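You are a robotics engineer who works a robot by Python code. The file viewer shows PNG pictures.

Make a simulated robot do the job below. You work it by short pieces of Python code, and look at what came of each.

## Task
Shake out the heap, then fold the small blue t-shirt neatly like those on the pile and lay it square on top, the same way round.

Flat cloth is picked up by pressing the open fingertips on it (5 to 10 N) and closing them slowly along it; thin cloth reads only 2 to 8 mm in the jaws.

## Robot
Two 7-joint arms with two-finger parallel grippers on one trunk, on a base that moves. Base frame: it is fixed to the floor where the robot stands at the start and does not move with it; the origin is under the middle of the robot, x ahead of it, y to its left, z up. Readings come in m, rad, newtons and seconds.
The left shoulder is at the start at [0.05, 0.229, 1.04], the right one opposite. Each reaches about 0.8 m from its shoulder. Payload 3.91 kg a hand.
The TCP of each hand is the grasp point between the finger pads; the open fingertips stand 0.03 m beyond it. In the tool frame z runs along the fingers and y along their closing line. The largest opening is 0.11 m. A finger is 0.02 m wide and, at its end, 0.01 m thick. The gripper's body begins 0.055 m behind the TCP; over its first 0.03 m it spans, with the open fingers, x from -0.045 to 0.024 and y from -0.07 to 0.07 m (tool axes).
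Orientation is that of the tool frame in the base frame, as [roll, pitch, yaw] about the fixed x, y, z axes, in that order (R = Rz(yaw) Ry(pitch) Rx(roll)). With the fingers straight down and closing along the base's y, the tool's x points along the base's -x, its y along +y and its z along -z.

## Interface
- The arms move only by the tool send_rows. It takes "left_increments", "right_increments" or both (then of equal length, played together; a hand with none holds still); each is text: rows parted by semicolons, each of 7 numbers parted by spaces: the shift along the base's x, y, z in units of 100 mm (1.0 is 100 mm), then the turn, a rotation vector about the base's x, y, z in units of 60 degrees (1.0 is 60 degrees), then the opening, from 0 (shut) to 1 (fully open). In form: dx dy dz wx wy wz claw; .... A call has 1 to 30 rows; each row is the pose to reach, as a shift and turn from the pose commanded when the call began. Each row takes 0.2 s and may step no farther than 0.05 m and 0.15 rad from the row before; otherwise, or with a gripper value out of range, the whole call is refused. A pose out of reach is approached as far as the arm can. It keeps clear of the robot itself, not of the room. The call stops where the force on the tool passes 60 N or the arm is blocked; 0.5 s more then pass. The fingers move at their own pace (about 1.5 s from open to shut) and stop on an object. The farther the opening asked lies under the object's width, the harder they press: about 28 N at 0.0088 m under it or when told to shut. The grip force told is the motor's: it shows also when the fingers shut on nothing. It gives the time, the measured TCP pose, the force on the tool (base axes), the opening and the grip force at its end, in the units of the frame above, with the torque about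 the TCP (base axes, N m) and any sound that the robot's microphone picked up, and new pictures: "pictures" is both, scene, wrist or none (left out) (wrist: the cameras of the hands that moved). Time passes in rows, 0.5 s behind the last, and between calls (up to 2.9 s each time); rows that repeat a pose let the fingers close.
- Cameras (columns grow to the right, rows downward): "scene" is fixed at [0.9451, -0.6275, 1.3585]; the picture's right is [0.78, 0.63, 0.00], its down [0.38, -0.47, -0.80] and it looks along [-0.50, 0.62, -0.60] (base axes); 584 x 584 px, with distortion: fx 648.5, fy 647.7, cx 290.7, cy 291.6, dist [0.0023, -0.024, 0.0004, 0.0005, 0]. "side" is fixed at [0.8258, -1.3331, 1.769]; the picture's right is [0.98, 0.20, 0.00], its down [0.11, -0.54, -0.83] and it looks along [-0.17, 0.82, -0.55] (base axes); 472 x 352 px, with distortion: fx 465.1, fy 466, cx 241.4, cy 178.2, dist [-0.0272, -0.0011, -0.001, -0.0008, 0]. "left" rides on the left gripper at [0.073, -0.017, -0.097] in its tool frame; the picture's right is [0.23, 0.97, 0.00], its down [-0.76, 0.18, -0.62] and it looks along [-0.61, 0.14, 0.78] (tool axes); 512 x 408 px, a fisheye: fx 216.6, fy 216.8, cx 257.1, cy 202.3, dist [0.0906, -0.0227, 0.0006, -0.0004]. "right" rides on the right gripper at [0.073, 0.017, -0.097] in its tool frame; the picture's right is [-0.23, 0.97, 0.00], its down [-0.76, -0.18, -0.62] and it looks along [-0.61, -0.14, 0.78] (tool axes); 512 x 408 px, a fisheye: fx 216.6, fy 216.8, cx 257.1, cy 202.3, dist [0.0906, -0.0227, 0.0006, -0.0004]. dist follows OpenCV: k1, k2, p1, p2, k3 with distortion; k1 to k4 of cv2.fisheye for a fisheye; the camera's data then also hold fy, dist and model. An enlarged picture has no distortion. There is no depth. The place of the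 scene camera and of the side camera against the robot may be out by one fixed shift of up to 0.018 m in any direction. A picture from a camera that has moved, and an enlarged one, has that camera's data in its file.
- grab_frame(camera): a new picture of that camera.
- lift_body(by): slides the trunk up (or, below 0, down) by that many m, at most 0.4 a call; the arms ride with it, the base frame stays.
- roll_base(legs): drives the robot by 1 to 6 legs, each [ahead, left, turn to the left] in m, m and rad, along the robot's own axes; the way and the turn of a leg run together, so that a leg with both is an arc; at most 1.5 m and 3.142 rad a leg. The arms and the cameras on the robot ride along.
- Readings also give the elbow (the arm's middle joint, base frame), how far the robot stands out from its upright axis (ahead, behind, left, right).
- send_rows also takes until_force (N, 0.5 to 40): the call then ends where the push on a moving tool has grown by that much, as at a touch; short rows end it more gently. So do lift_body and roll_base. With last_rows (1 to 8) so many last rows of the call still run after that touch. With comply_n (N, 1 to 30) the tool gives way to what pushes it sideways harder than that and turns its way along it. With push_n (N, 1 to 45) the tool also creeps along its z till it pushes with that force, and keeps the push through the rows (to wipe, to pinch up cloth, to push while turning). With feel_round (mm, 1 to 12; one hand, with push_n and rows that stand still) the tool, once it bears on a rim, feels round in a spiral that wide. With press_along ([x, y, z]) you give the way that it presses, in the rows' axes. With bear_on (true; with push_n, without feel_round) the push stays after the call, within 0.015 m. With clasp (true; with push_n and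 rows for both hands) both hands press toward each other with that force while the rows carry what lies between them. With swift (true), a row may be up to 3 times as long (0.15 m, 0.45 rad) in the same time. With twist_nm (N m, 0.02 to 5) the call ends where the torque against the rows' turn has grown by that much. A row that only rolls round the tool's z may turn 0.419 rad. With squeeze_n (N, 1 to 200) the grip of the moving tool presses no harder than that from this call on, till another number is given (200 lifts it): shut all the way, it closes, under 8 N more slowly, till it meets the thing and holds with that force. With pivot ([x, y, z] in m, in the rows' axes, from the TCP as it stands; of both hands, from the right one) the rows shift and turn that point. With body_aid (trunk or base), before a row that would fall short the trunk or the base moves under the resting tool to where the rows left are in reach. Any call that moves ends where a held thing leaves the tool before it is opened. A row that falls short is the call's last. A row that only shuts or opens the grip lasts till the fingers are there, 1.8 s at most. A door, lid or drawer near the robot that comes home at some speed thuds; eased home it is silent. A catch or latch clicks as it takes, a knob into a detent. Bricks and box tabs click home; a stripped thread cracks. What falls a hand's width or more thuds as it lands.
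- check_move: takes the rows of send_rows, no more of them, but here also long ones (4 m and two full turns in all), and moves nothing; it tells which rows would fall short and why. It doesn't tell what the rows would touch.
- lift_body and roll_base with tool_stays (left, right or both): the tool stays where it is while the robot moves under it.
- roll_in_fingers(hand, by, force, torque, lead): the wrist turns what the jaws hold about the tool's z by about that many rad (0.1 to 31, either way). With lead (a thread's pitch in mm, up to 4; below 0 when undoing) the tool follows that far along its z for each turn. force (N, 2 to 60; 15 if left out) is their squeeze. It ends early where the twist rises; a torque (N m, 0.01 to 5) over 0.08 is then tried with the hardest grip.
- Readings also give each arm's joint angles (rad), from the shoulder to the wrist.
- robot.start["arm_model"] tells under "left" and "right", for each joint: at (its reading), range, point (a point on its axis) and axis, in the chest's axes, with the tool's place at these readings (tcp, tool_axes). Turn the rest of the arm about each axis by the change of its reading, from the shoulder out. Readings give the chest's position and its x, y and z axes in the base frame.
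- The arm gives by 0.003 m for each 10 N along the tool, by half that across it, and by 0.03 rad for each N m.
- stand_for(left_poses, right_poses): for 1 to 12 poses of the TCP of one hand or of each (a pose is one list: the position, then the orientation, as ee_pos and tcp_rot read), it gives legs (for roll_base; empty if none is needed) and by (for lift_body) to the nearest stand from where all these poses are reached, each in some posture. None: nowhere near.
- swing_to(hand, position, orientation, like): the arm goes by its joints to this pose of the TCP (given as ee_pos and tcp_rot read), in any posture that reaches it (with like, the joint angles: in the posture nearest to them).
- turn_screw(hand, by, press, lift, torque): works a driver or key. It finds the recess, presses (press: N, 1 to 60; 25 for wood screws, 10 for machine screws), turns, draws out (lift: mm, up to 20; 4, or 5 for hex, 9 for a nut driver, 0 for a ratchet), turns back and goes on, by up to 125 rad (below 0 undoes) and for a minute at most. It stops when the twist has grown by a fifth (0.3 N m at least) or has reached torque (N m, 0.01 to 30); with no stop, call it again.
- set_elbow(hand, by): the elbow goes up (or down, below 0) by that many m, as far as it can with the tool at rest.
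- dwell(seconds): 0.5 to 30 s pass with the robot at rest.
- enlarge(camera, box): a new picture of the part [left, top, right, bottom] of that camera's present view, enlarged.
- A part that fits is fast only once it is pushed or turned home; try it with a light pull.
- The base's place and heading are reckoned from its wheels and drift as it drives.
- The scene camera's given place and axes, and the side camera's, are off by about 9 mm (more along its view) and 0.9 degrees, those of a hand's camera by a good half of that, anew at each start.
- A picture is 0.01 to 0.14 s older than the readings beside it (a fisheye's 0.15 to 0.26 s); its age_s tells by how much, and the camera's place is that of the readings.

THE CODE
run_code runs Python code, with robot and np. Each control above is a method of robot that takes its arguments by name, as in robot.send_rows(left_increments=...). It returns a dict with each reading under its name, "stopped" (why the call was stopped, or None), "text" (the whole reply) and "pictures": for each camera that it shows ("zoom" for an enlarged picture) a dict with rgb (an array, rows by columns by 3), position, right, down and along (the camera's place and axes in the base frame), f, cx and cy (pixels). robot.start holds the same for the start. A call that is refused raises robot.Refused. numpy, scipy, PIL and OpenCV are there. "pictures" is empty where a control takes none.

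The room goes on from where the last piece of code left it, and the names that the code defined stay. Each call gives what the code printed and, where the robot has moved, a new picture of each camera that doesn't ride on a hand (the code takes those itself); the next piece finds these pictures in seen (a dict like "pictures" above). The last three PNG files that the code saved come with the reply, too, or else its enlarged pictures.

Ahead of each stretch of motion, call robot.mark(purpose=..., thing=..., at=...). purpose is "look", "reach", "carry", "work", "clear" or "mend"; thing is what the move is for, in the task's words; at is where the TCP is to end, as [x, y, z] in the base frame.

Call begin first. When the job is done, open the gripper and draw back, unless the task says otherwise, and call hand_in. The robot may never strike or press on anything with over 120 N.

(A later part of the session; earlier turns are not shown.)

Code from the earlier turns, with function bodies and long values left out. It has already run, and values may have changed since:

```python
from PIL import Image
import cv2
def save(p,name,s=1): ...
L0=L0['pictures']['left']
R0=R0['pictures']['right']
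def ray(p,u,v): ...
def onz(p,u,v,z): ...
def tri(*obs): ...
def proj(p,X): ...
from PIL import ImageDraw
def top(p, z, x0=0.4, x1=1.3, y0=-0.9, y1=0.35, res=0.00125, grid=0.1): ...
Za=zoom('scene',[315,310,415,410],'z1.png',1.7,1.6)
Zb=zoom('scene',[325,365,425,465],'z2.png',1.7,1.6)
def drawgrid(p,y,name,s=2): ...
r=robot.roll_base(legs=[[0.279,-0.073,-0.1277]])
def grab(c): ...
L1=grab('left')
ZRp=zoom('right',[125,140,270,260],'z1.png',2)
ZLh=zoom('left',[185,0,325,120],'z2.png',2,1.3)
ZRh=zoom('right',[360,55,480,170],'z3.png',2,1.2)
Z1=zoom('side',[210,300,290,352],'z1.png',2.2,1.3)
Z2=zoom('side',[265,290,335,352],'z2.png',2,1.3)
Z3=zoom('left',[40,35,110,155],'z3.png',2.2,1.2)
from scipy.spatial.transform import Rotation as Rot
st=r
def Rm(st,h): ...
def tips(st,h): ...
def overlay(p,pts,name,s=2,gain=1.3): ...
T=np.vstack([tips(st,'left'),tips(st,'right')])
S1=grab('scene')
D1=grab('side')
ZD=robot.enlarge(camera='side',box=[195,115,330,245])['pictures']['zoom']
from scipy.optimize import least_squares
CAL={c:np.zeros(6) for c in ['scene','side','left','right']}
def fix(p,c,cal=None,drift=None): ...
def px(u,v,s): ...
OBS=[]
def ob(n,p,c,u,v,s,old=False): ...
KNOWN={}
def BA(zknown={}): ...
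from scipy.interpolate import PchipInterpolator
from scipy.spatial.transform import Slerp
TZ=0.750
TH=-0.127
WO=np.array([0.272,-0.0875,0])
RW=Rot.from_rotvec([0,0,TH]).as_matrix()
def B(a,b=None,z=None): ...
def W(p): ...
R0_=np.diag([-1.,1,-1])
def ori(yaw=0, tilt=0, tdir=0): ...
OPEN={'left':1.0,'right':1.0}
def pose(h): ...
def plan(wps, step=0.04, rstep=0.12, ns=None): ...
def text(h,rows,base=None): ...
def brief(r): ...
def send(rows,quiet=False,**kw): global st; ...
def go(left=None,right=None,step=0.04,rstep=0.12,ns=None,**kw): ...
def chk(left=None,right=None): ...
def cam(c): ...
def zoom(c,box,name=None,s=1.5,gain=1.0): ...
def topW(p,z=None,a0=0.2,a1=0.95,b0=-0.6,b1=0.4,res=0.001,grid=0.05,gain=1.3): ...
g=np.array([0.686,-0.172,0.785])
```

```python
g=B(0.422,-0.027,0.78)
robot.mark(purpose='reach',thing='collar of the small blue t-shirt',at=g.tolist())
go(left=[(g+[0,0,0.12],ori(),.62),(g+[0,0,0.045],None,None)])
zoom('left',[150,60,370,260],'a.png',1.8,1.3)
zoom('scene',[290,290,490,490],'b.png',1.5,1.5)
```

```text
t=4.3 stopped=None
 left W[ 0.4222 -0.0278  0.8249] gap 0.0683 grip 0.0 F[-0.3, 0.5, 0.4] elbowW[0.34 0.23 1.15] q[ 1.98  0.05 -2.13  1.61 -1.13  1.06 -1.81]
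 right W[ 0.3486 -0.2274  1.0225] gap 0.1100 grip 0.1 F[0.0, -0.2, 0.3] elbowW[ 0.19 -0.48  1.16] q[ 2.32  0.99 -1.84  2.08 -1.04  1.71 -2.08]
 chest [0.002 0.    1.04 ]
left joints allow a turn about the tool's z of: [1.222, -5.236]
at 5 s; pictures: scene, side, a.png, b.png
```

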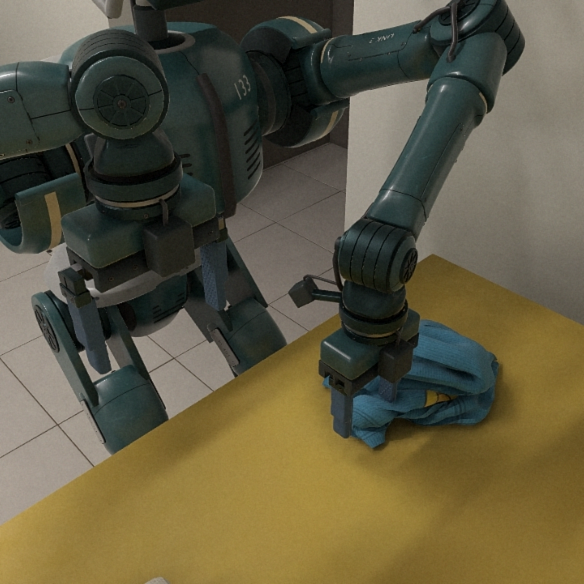

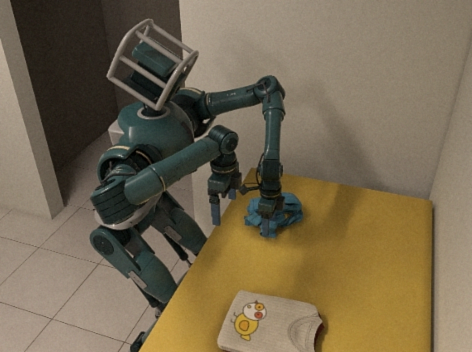

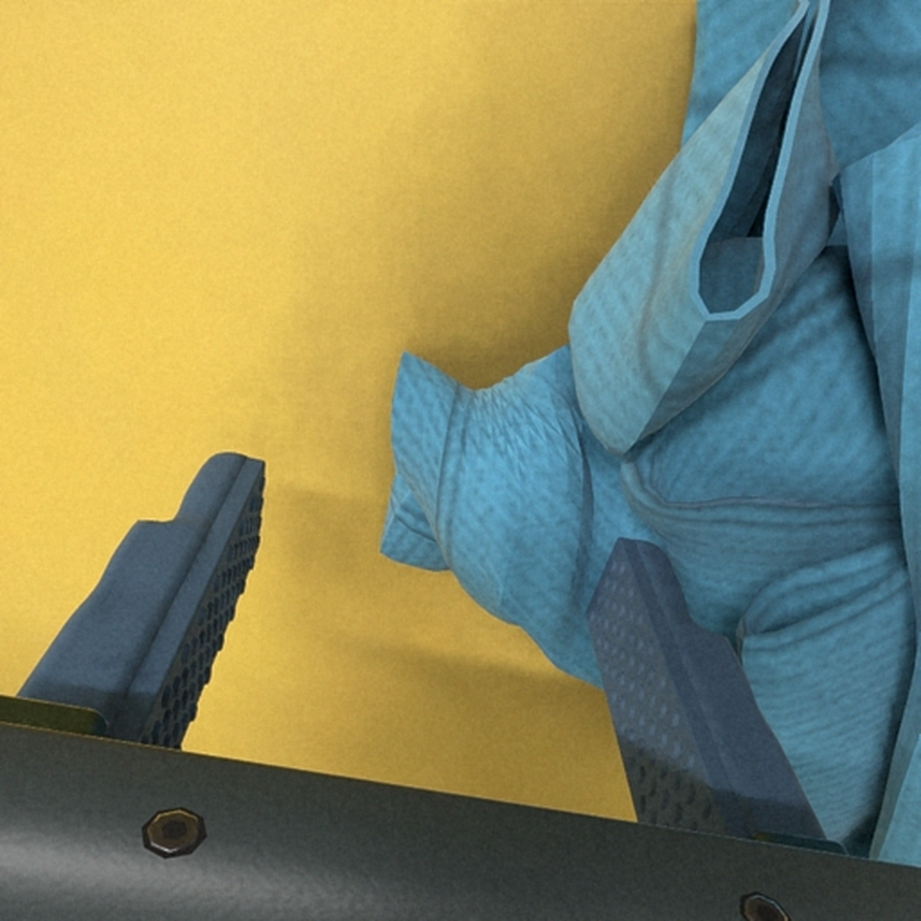

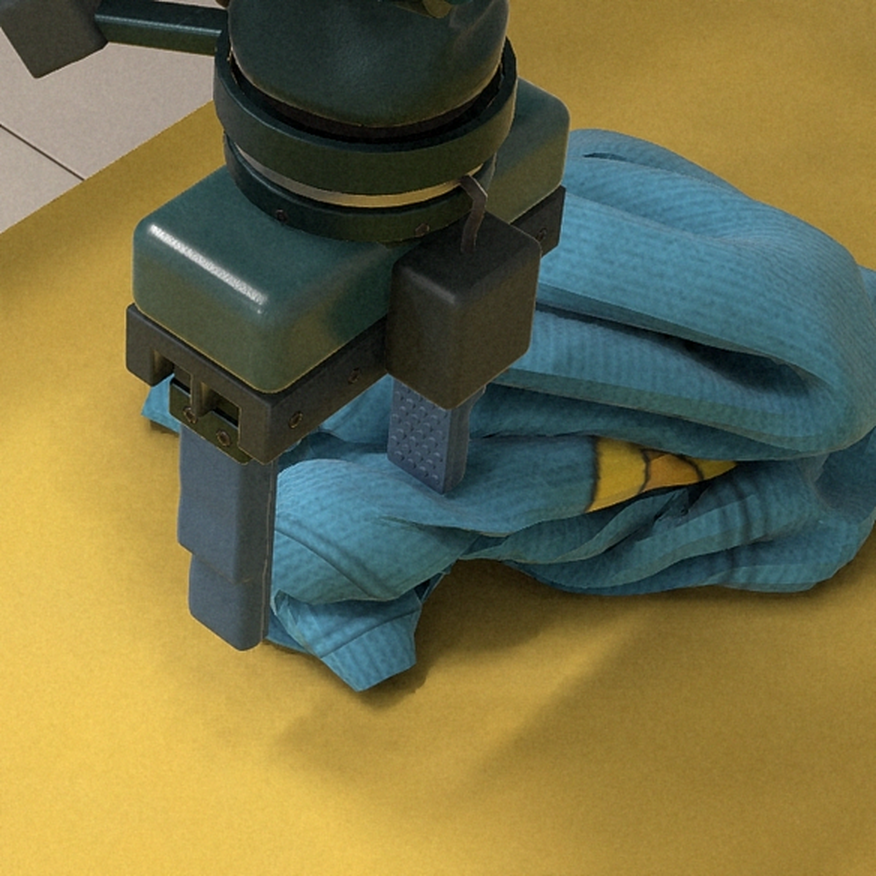

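```python
p,R=pose('left')
go(left=[(B(0.423,-0.027,0.772),ori(),None)],step=0.01,until_force=5)
zoom('scene',[290,320,460,490],'b.png',1.3,1.5)
```

```text
t=6.8 stopped=stopped in row 4 (left hand): the force on the tool changed by as much as was asked; the commanded pose now lies on the row's line, as far along as the tool got
 left W[ 0.4228 -0.0264  0.8006] gap 0.0685 grip 0.3 F[-0.3, 0.5, 4.3] elbowW[0.35 0.22 1.14] q[ 1.93  0.03 -2.16  1.6  -1.17  1.03 -1.8 ]
 right W[ 0.3485 -0.2274  1.0225] gap 0.1100 grip 0.1 F[0.2, -0.3, 0.3] elbowW[ 0.19 -0.48  1.16] q[ 2.32  0.99 -1.84  2.08 -1.04  1.71 -2.08]
 chest [0.002 0.    1.04 ]
left joints allow a turn about the tool's z of: [1.222, -5.061]
stopped in row 4 (left hand): the force on the tool changed by as much as was asked; the commanded pose now lies on the row's line, as far along as the tool got
at 7 s; pictures: scene, side, b.png
```

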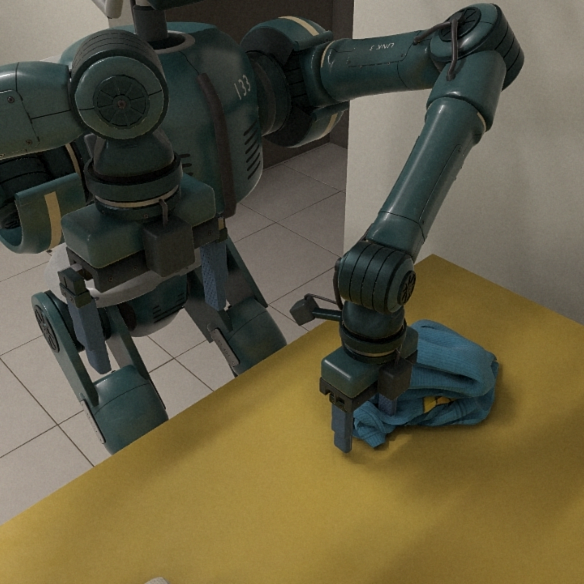

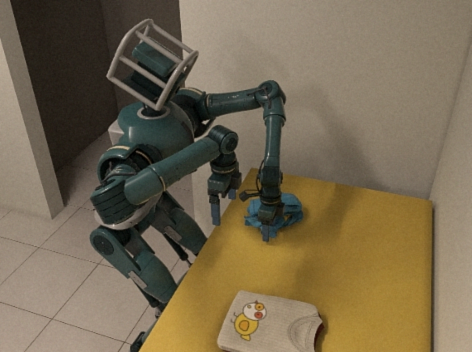

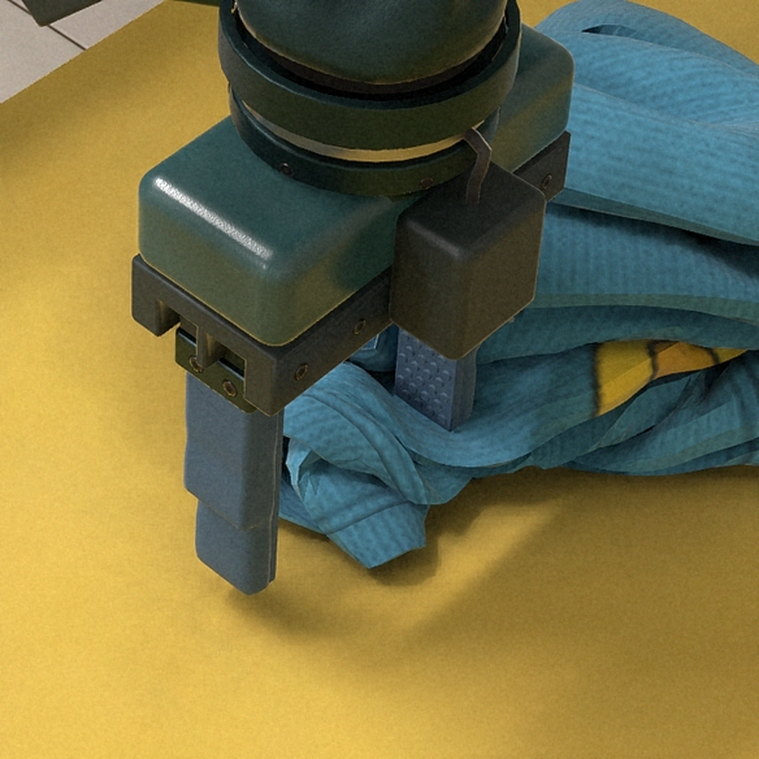

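```python
def pinch(hands,push=7,n=8,pre=2,**kw):
    rows={}
    for h in hands:
        p,R=pose(h);o=OPEN[h]
        rows[h]=[(p,R,o)]*pre+[(p,R,o*(1-(i+1)/n)) for i in range(n)]+[(p,R,0)]
    return send(rows,push_n=push,**kw)
pinch(['left'],push=8,pre=4)
zoom('left',[150,60,370,260],'a.png',1.5,1.3)
zoom('scene',[290,320,460,490],'b.png',1.3,1.5)
```

```text
t=14.6 stopped=None
 left W[ 0.4222 -0.026   0.7987] gap 0.0075 grip 18.3 F[-0.1, 1.9, 7.8] elbowW[0.35 0.22 1.14] q[ 1.93  0.04 -2.16  1.61 -1.18  1.02 -1.78]
 right W[ 0.3484 -0.2272  1.0227] gap 0.1100 grip 0.1 F[0.2, -0.1, 0.2] elbowW[ 0.19 -0.48  1.16] q[ 2.32  0.99 -1.84  2.08 -1.04  1.71 -2.08]
 chest [2.00e-03 1.00e-03 1.04e+00]
left joints allow a turn about the tool's z of: [1.222, -5.061]
at 15 s; pictures: scene, side, a.png, b.png
```

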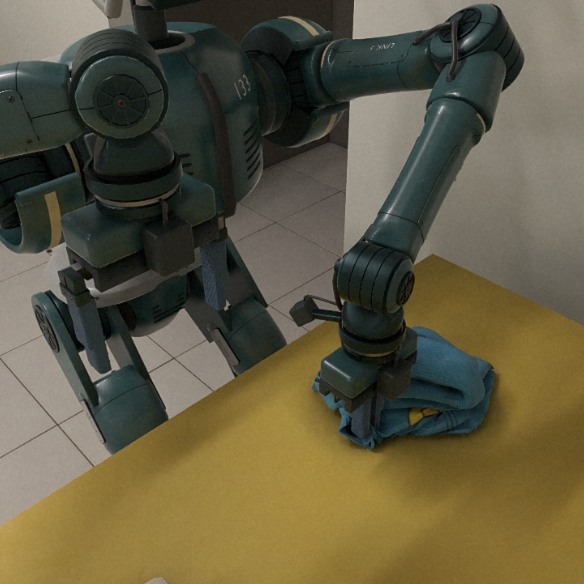

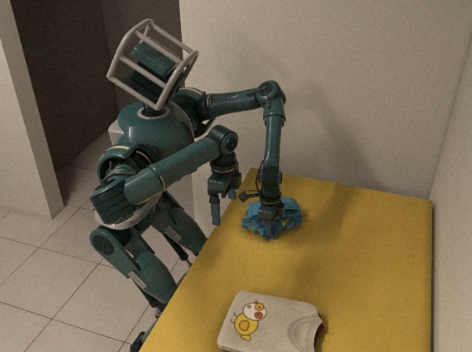

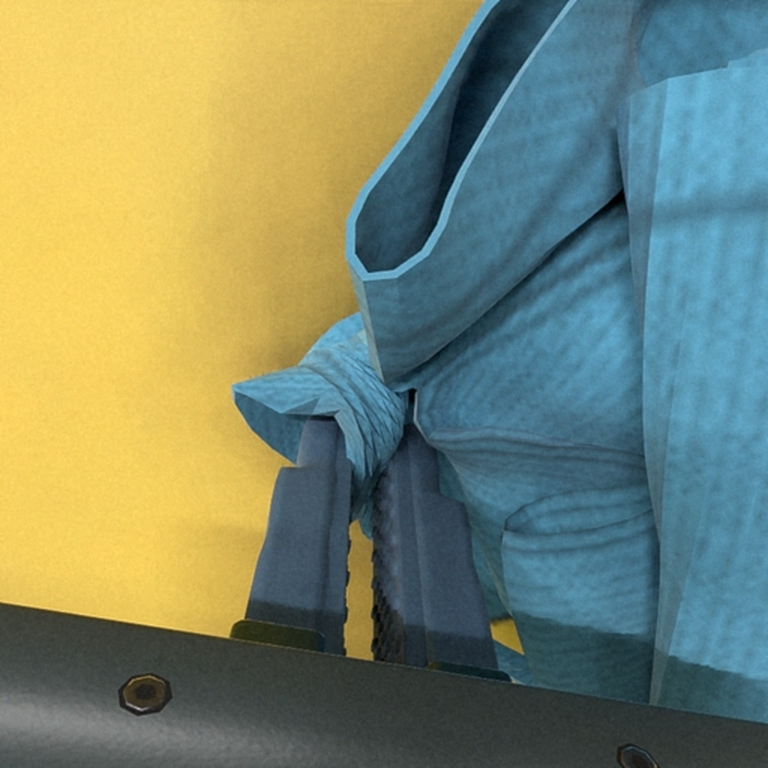

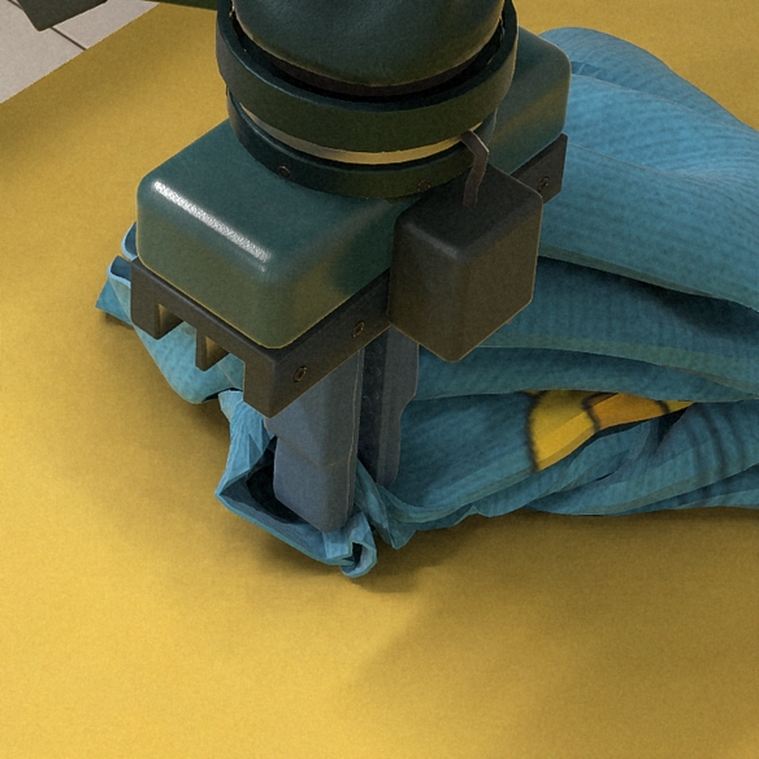

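```python
robot.mark(purpose='work',thing='shake out the heap',at=B(0.52,0.04,1.33).tolist())
go(left=[(B(0.425,-0.01,0.88),ori(),0),(B(0.45,0.03,1.08),ori(0,20),0),(B(0.52,0.04,1.33),ori(0,60),0)])
zoom('side',[170,40,370,260],'a.png',2,1.4)
save(cam('right'),'r.png',1.5)
```

```text
t=18.3 stopped=None
 left W[0.5196 0.0398 1.327 ] gap 0.0070 grip 17.5 F[-0.2, 0.0, -0.6] elbowW[0.2  0.27 1.31] q[ 2.66  0.2  -1.89  1.22 -1.41  1.3  -2.15]
 right W[ 0.3488 -0.2273  1.0226] gap 0.1100 grip 0.0 F[0.2, 0.0, 0.2] elbowW[ 0.19 -0.48  1.16] q[ 2.32  0.99 -1.84  2.08 -1.04  1.71 -2.08]
 chest [2.00e-03 1.00e-03 1.04e+00]
left joints allow a turn about the tool's z of: [0.698, -5.236]
at 19 s; pictures: scene, side, a.png, r.png
```

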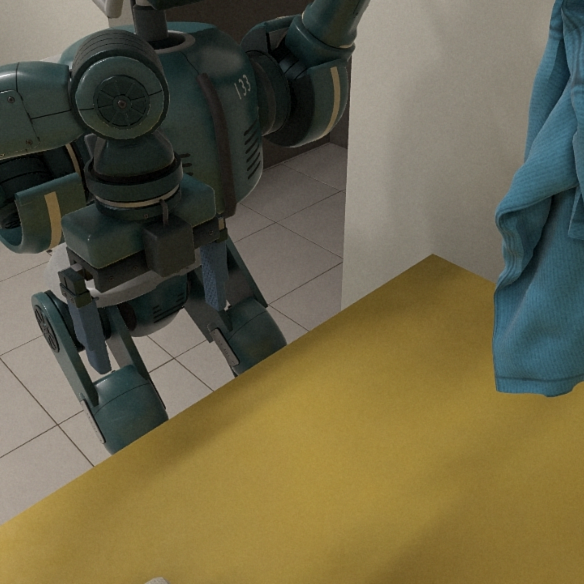

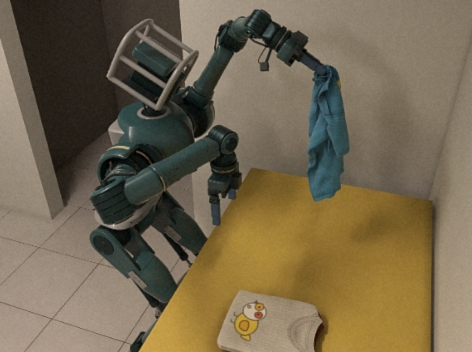

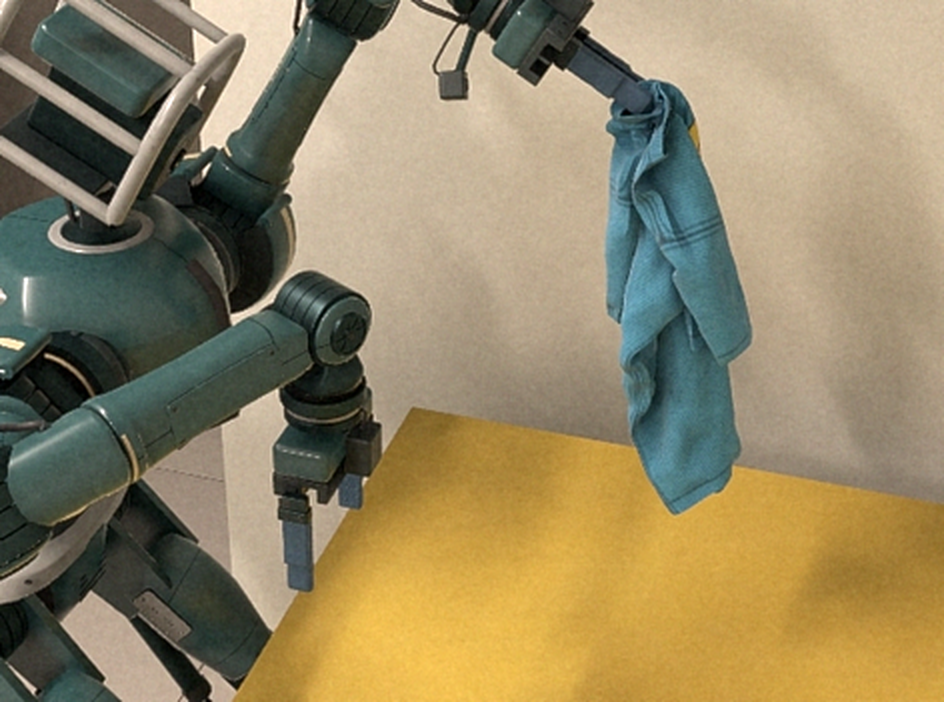

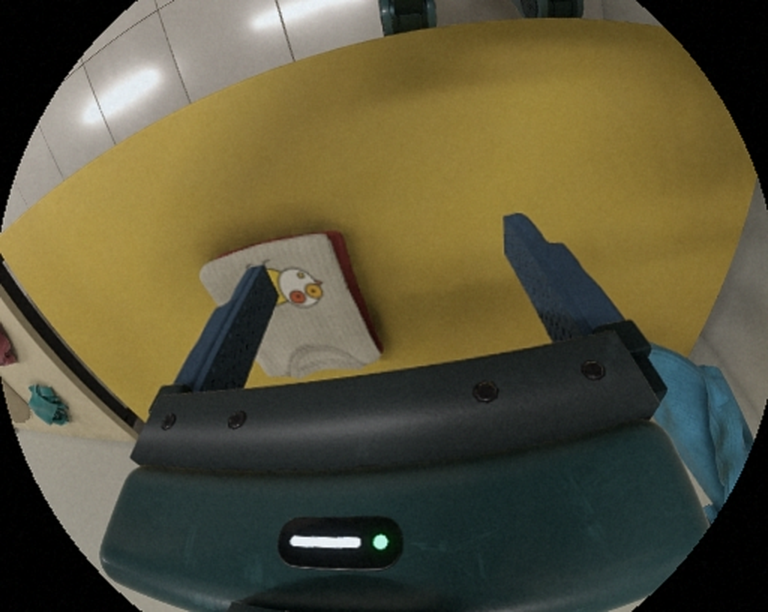

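```python
p,R=pose('left')
seq=[(0.02,0,0.05),(-0.03,0,-0.07),(0.03,0,0.05),(-0.03,0,-0.07),(0.03,0,0.05),(-0.03,0,-0.07),(0,0,0),(0,0,0),(0,0,0)]
send({'left':[(p+RW@np.array(d),R,0) for d in seq]},swift=True)
ZA=zoom('side',[270,50,400,210],'a.png',2.4,1.5)
Lh=cam('left');save(Lh,'l.png',2)
ZB=zoom('scene',[380,0,584,420],'b.png',1.6,1.5)
```

```text
t=26.3 stopped=None
 left W[0.5198 0.0397 1.3268] gap 0.0070 grip 16.8 F[-0.2, 0.2, -0.7] elbowW[0.21 0.28 1.3 ] q[ 2.6   0.22 -1.78  1.22 -1.5   1.36 -2.15]
 right W[ 0.3488 -0.2274  1.0225] gap 0.1100 grip 0.1 F[0.1, -0.2, 0.5] elbowW[ 0.19 -0.48  1.16] q[ 2.32  0.99 -1.84  2.08 -1.04  1.71 -2.08]
 chest [0.002 0.    1.039]
left joints allow a turn about the tool's z of: [0.698, -5.236]
at 28 s; pictures: scene, side, a.png, l.png, b.png
```

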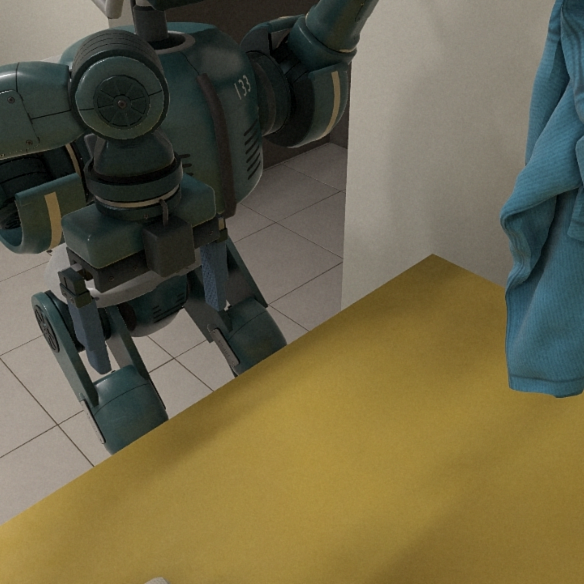

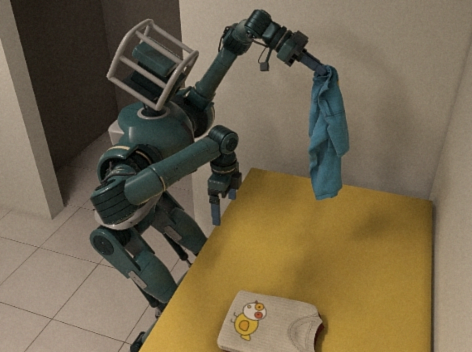

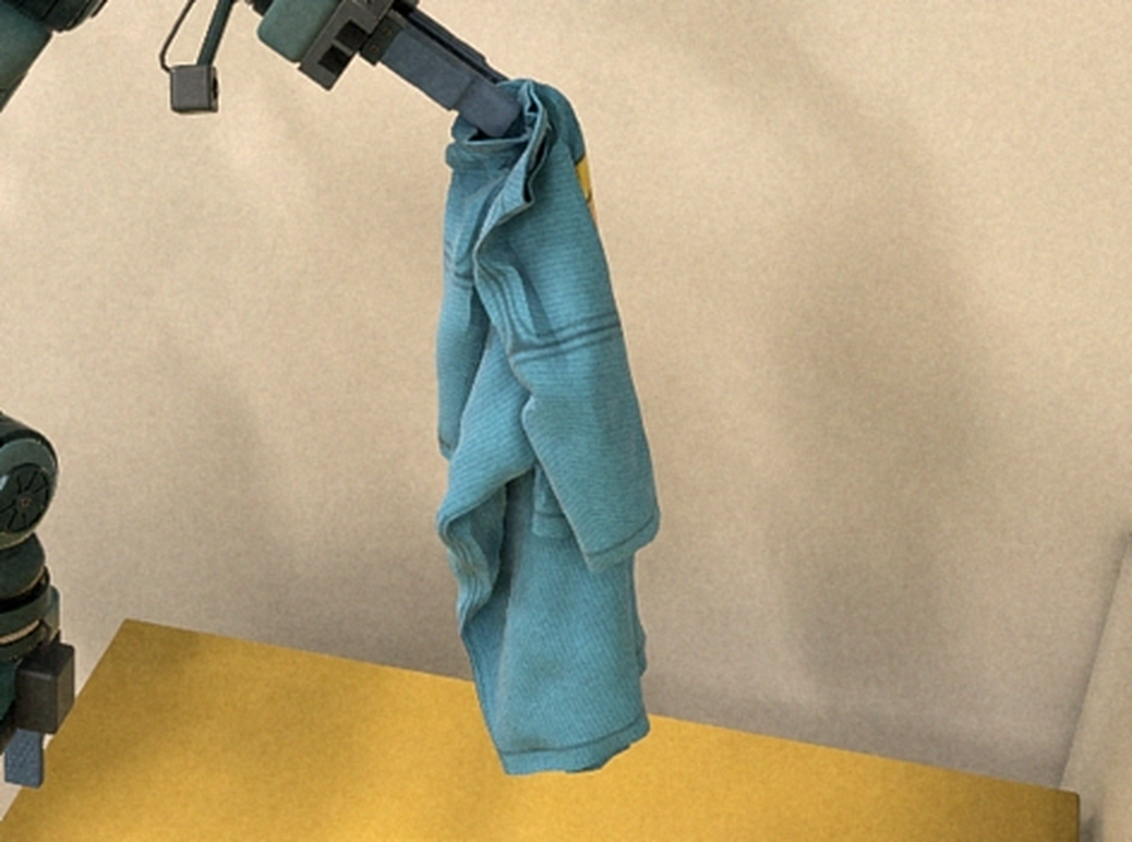

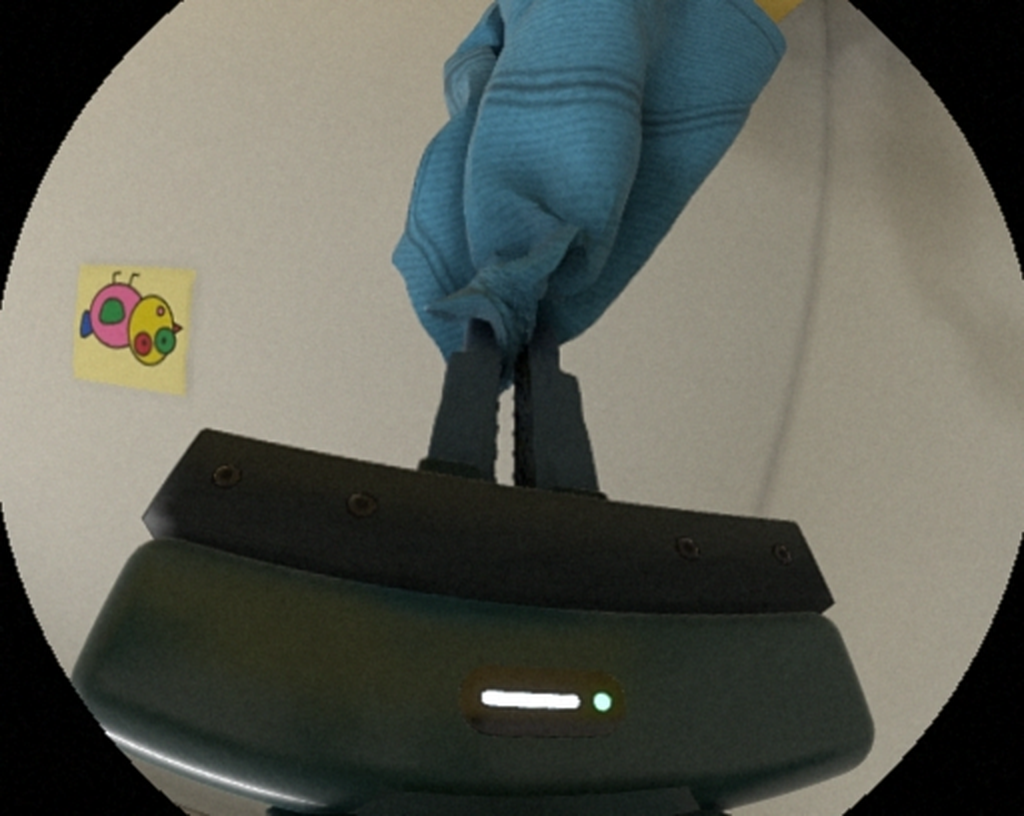

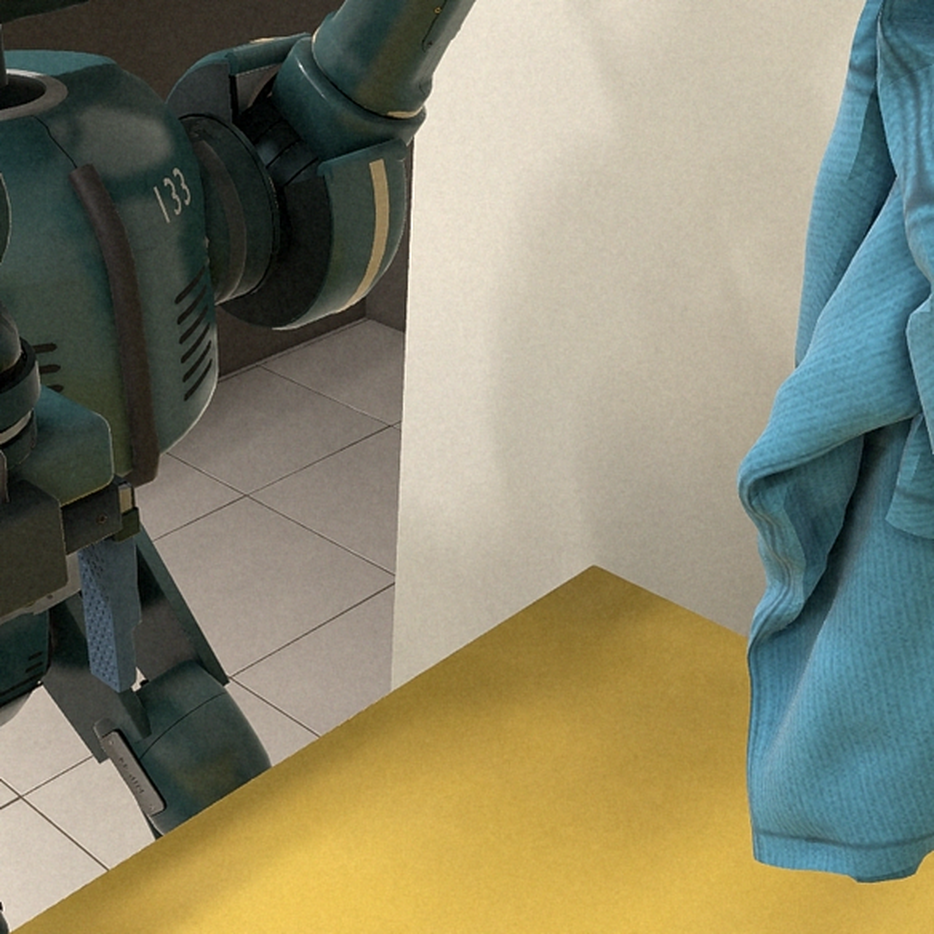

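```python
ZL=zoom('left',[180,0,400,190],'a.png',2.2,1.5)
ZA=zoom('side',[300,58,356,150],'b.png',3,1.6)
ZB=zoom('scene',[490,0,584,180],'c.png',2,1.6)
```

```text
at 30 s; pictures: a.png, b.png, c.png
```

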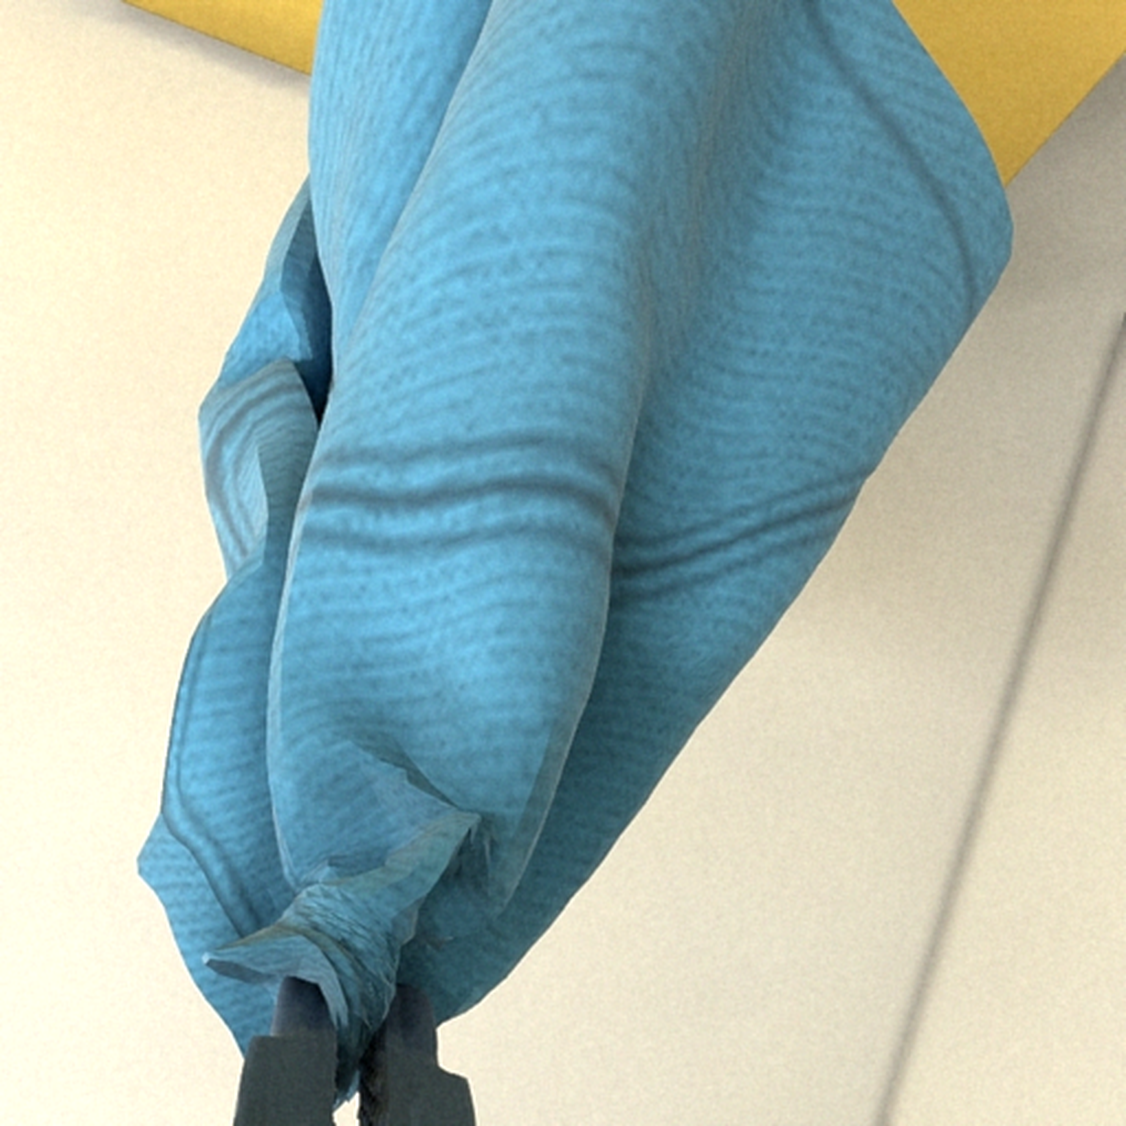

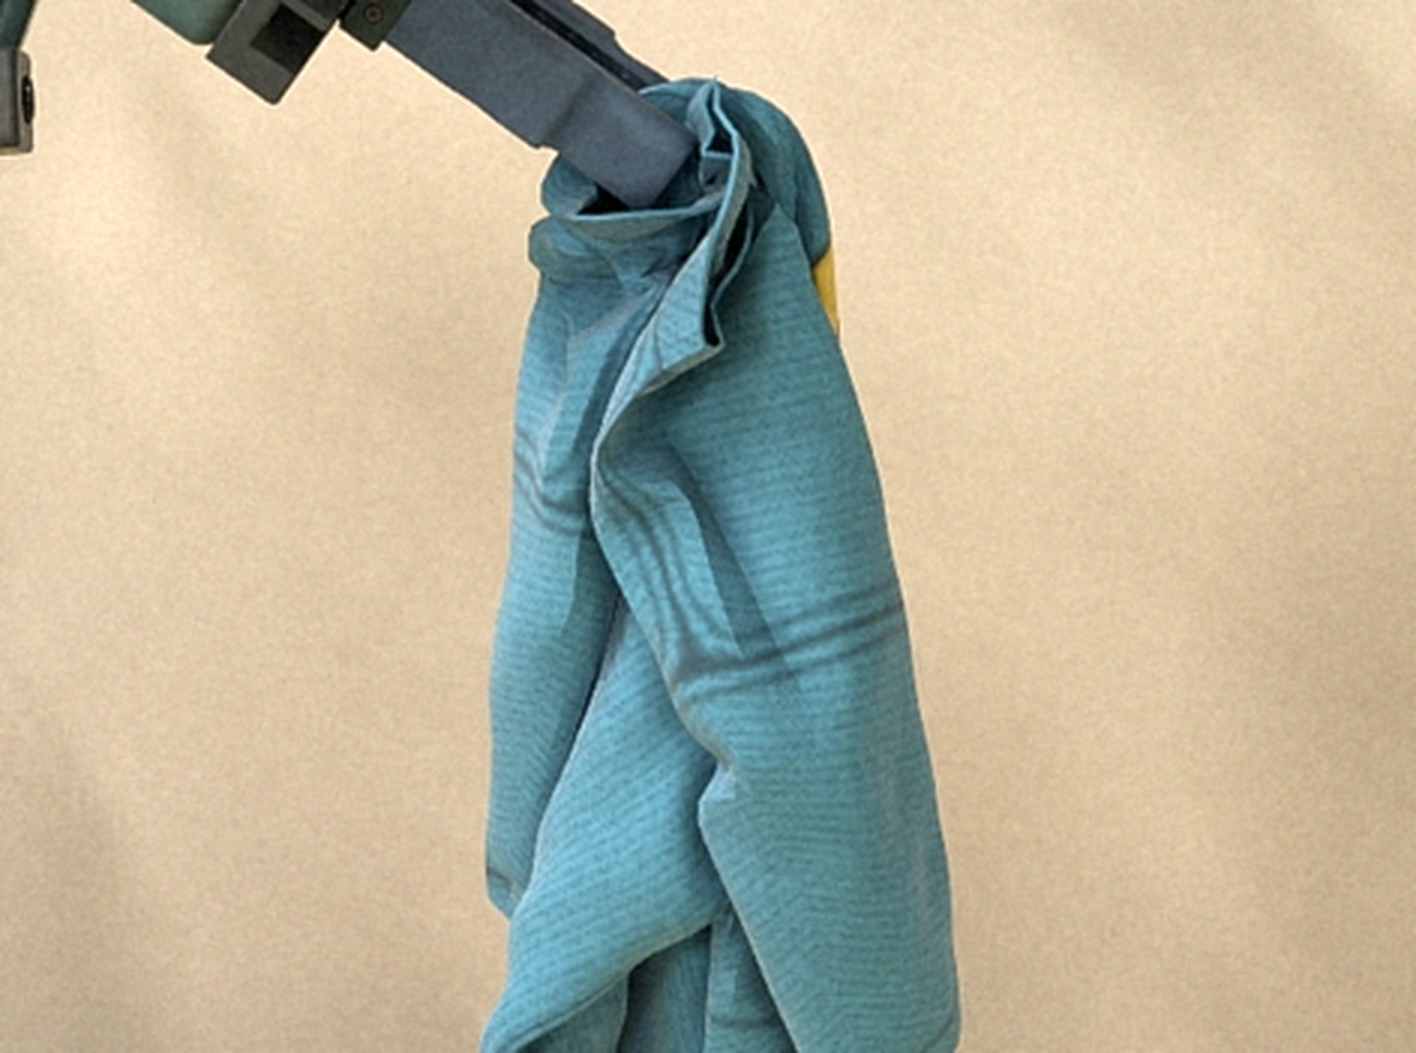

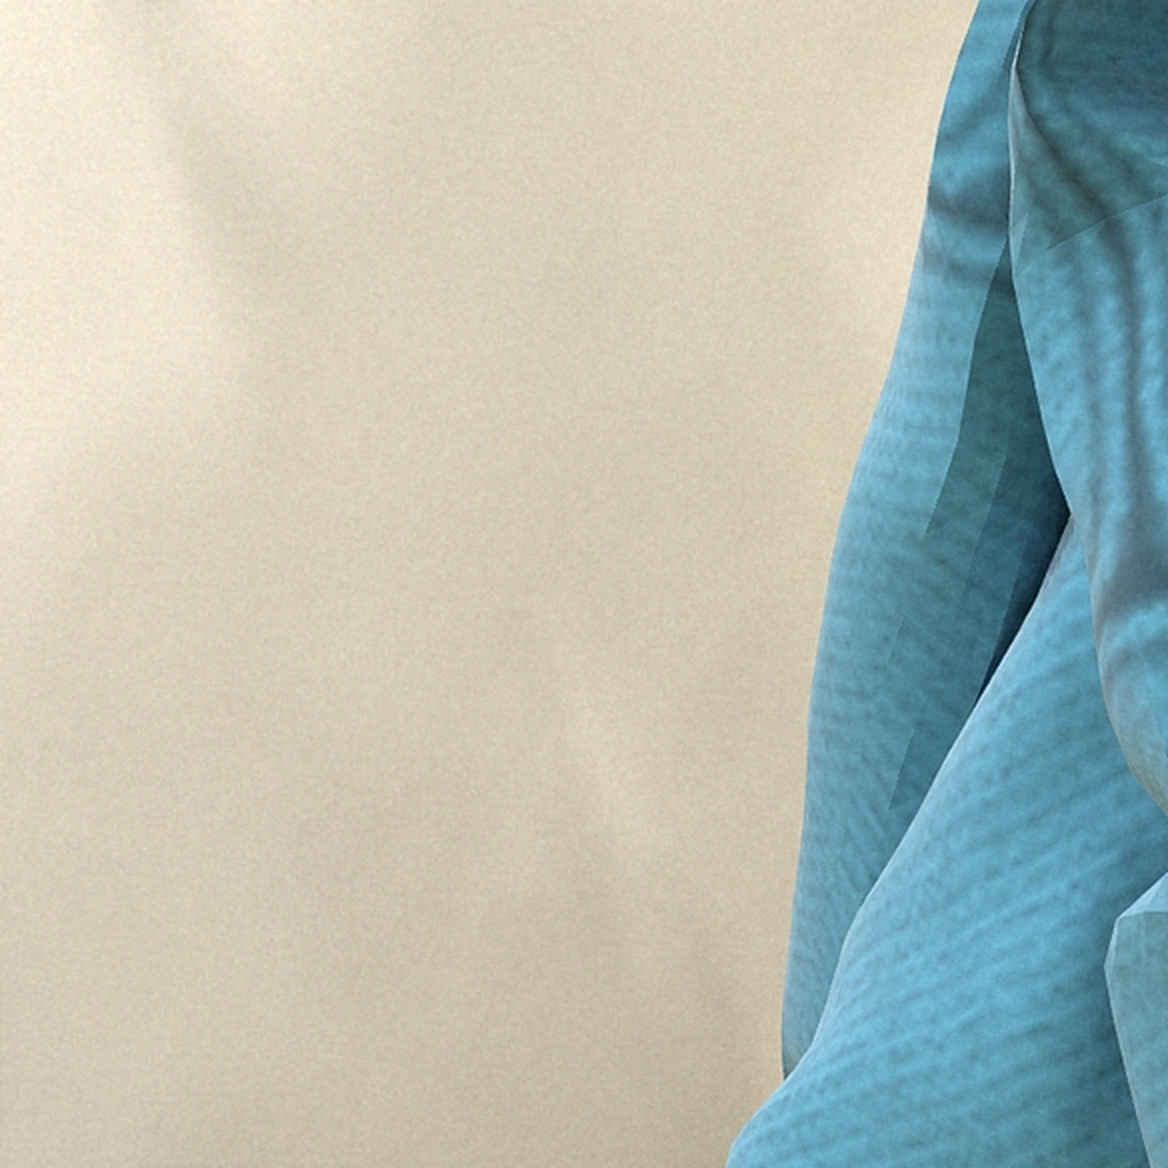

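```python
def triW(*obs):
    x,e=tri(*[(p,*px(u,v,s)) for p,u,v,s in obs]); return W(x).round(4),e
def epi(pa,uv,sa,pb,name,sb,gain=1.5,rng=(0.05,2.2)):
    a=np.clip(pb['rgb']*gain,0,255).astype(np.uint8)
    im=Image.fromarray(a).resize((int(a.shape[1]*sb),int(a.shape[0]*sb)),Image.LANCZOS);d=ImageDraw.Draw(im)
    for i,(u,v) in enumerate(uv):
        o,dd=ray(pa,*px(u,v,sa));P=o+np.linspace(*rng,400)[:,None]*dd
        ok=(P-pb['position'])@pb['along']>0.02
        q=(proj(pb,P[ok])+.5)*sb;d.line([tuple(x) for x in q],fill=[(255,0,0),(0,255,0),(255,255,0),(255,0,255),(255,255,255)][i%5])
    im.save(name)
print('neck',triW((ZA,716,347,3),(ZL,138,865,2.2)))
print('bend',triW((ZA,594,470,3),(ZB,1012,100,2),(ZL,200,620,2.2)))
print('tip',triW((ZA,685,690,3),(ZB,1130,620,2)),triW((ZA,685,690,3),(ZB,1130,620,2),(ZL,210,400,2.2)))
print('notch',triW((ZA,700,803,3),(ZB,1115,918,2)))
epi(ZA,[(716,347),(594,470),(685,690),(700,803),(900,610)],3,ZL,'a.png',2.2,rng=(1.0,1.8))
```

```text
neck (array([ 0.5635, -0.0121,  1.2895]), [0.0005, 0.0005])
bend (array([ 0.5371, -0.0027,  1.2506]), [0.0002, 0.0007, 0.0004])
tip (array([ 0.566 , -0.0138,  1.205 ]), [0.0014, 0.0014]) (array([ 0.5642, -0.0106,  1.2023]), [0.0009, 0.0029, 0.0029])
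notch (array([ 0.5717, -0.01  ,  1.1733]), [0.0006, 0.0006])
at 30 s; pictures: a.png
```

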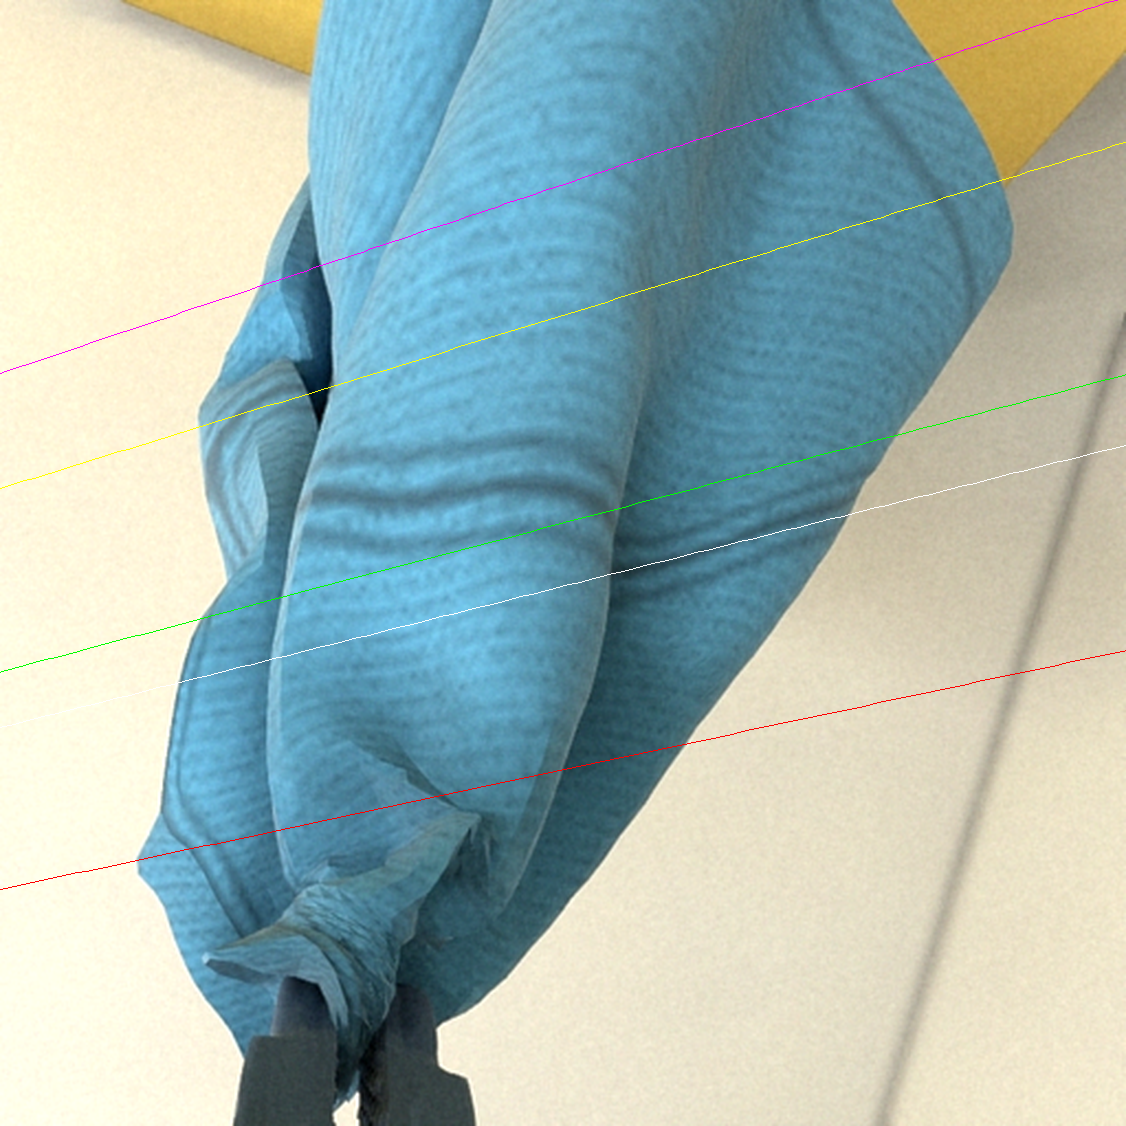

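```python
tip=B(0.564,-0.011,1.205);Rg=ori(50,75,50);zt=Rg[:,2]
pre=tip-zt*0.085
chk(right=[(pre,Rg,.5),(tip,None,None)])
robot.mark(purpose='reach',thing='shoulder of the t-shirt',at=(tip-zt*0.005).tolist())
go(right=[(pre,Rg,.5)])
ZR=zoom('right',[140,30,380,270],'a.png',2.2,1.4)
ZA=zoom('side',[270,55,360,150],'b.png',2.2,1.6)
```

```text
every row is in reach
t=32.8 stopped=None
 left W[0.5197 0.0396 1.3266] gap 0.0070 grip 17.1 F[-0.4, 0.1, -0.6] elbowW[0.21 0.28 1.3 ] q[ 2.6   0.22 -1.79  1.22 -1.51  1.36 -2.14]
 right W[ 0.5114 -0.0742  1.2273] gap 0.0550 grip 0.1 F[-4.4, 1.7, -3.3] elbowW[ 0.24 -0.44  1.15] q[ 2.09  0.83 -1.46  1.78 -1.38  0.68 -2.87]
 chest [2.00e-03 1.00e-03 1.04e+00]
right joints allow a turn about the tool's z of: [6.283, -0.175]
at 33 s; pictures: scene, side, a.png, b.png
```

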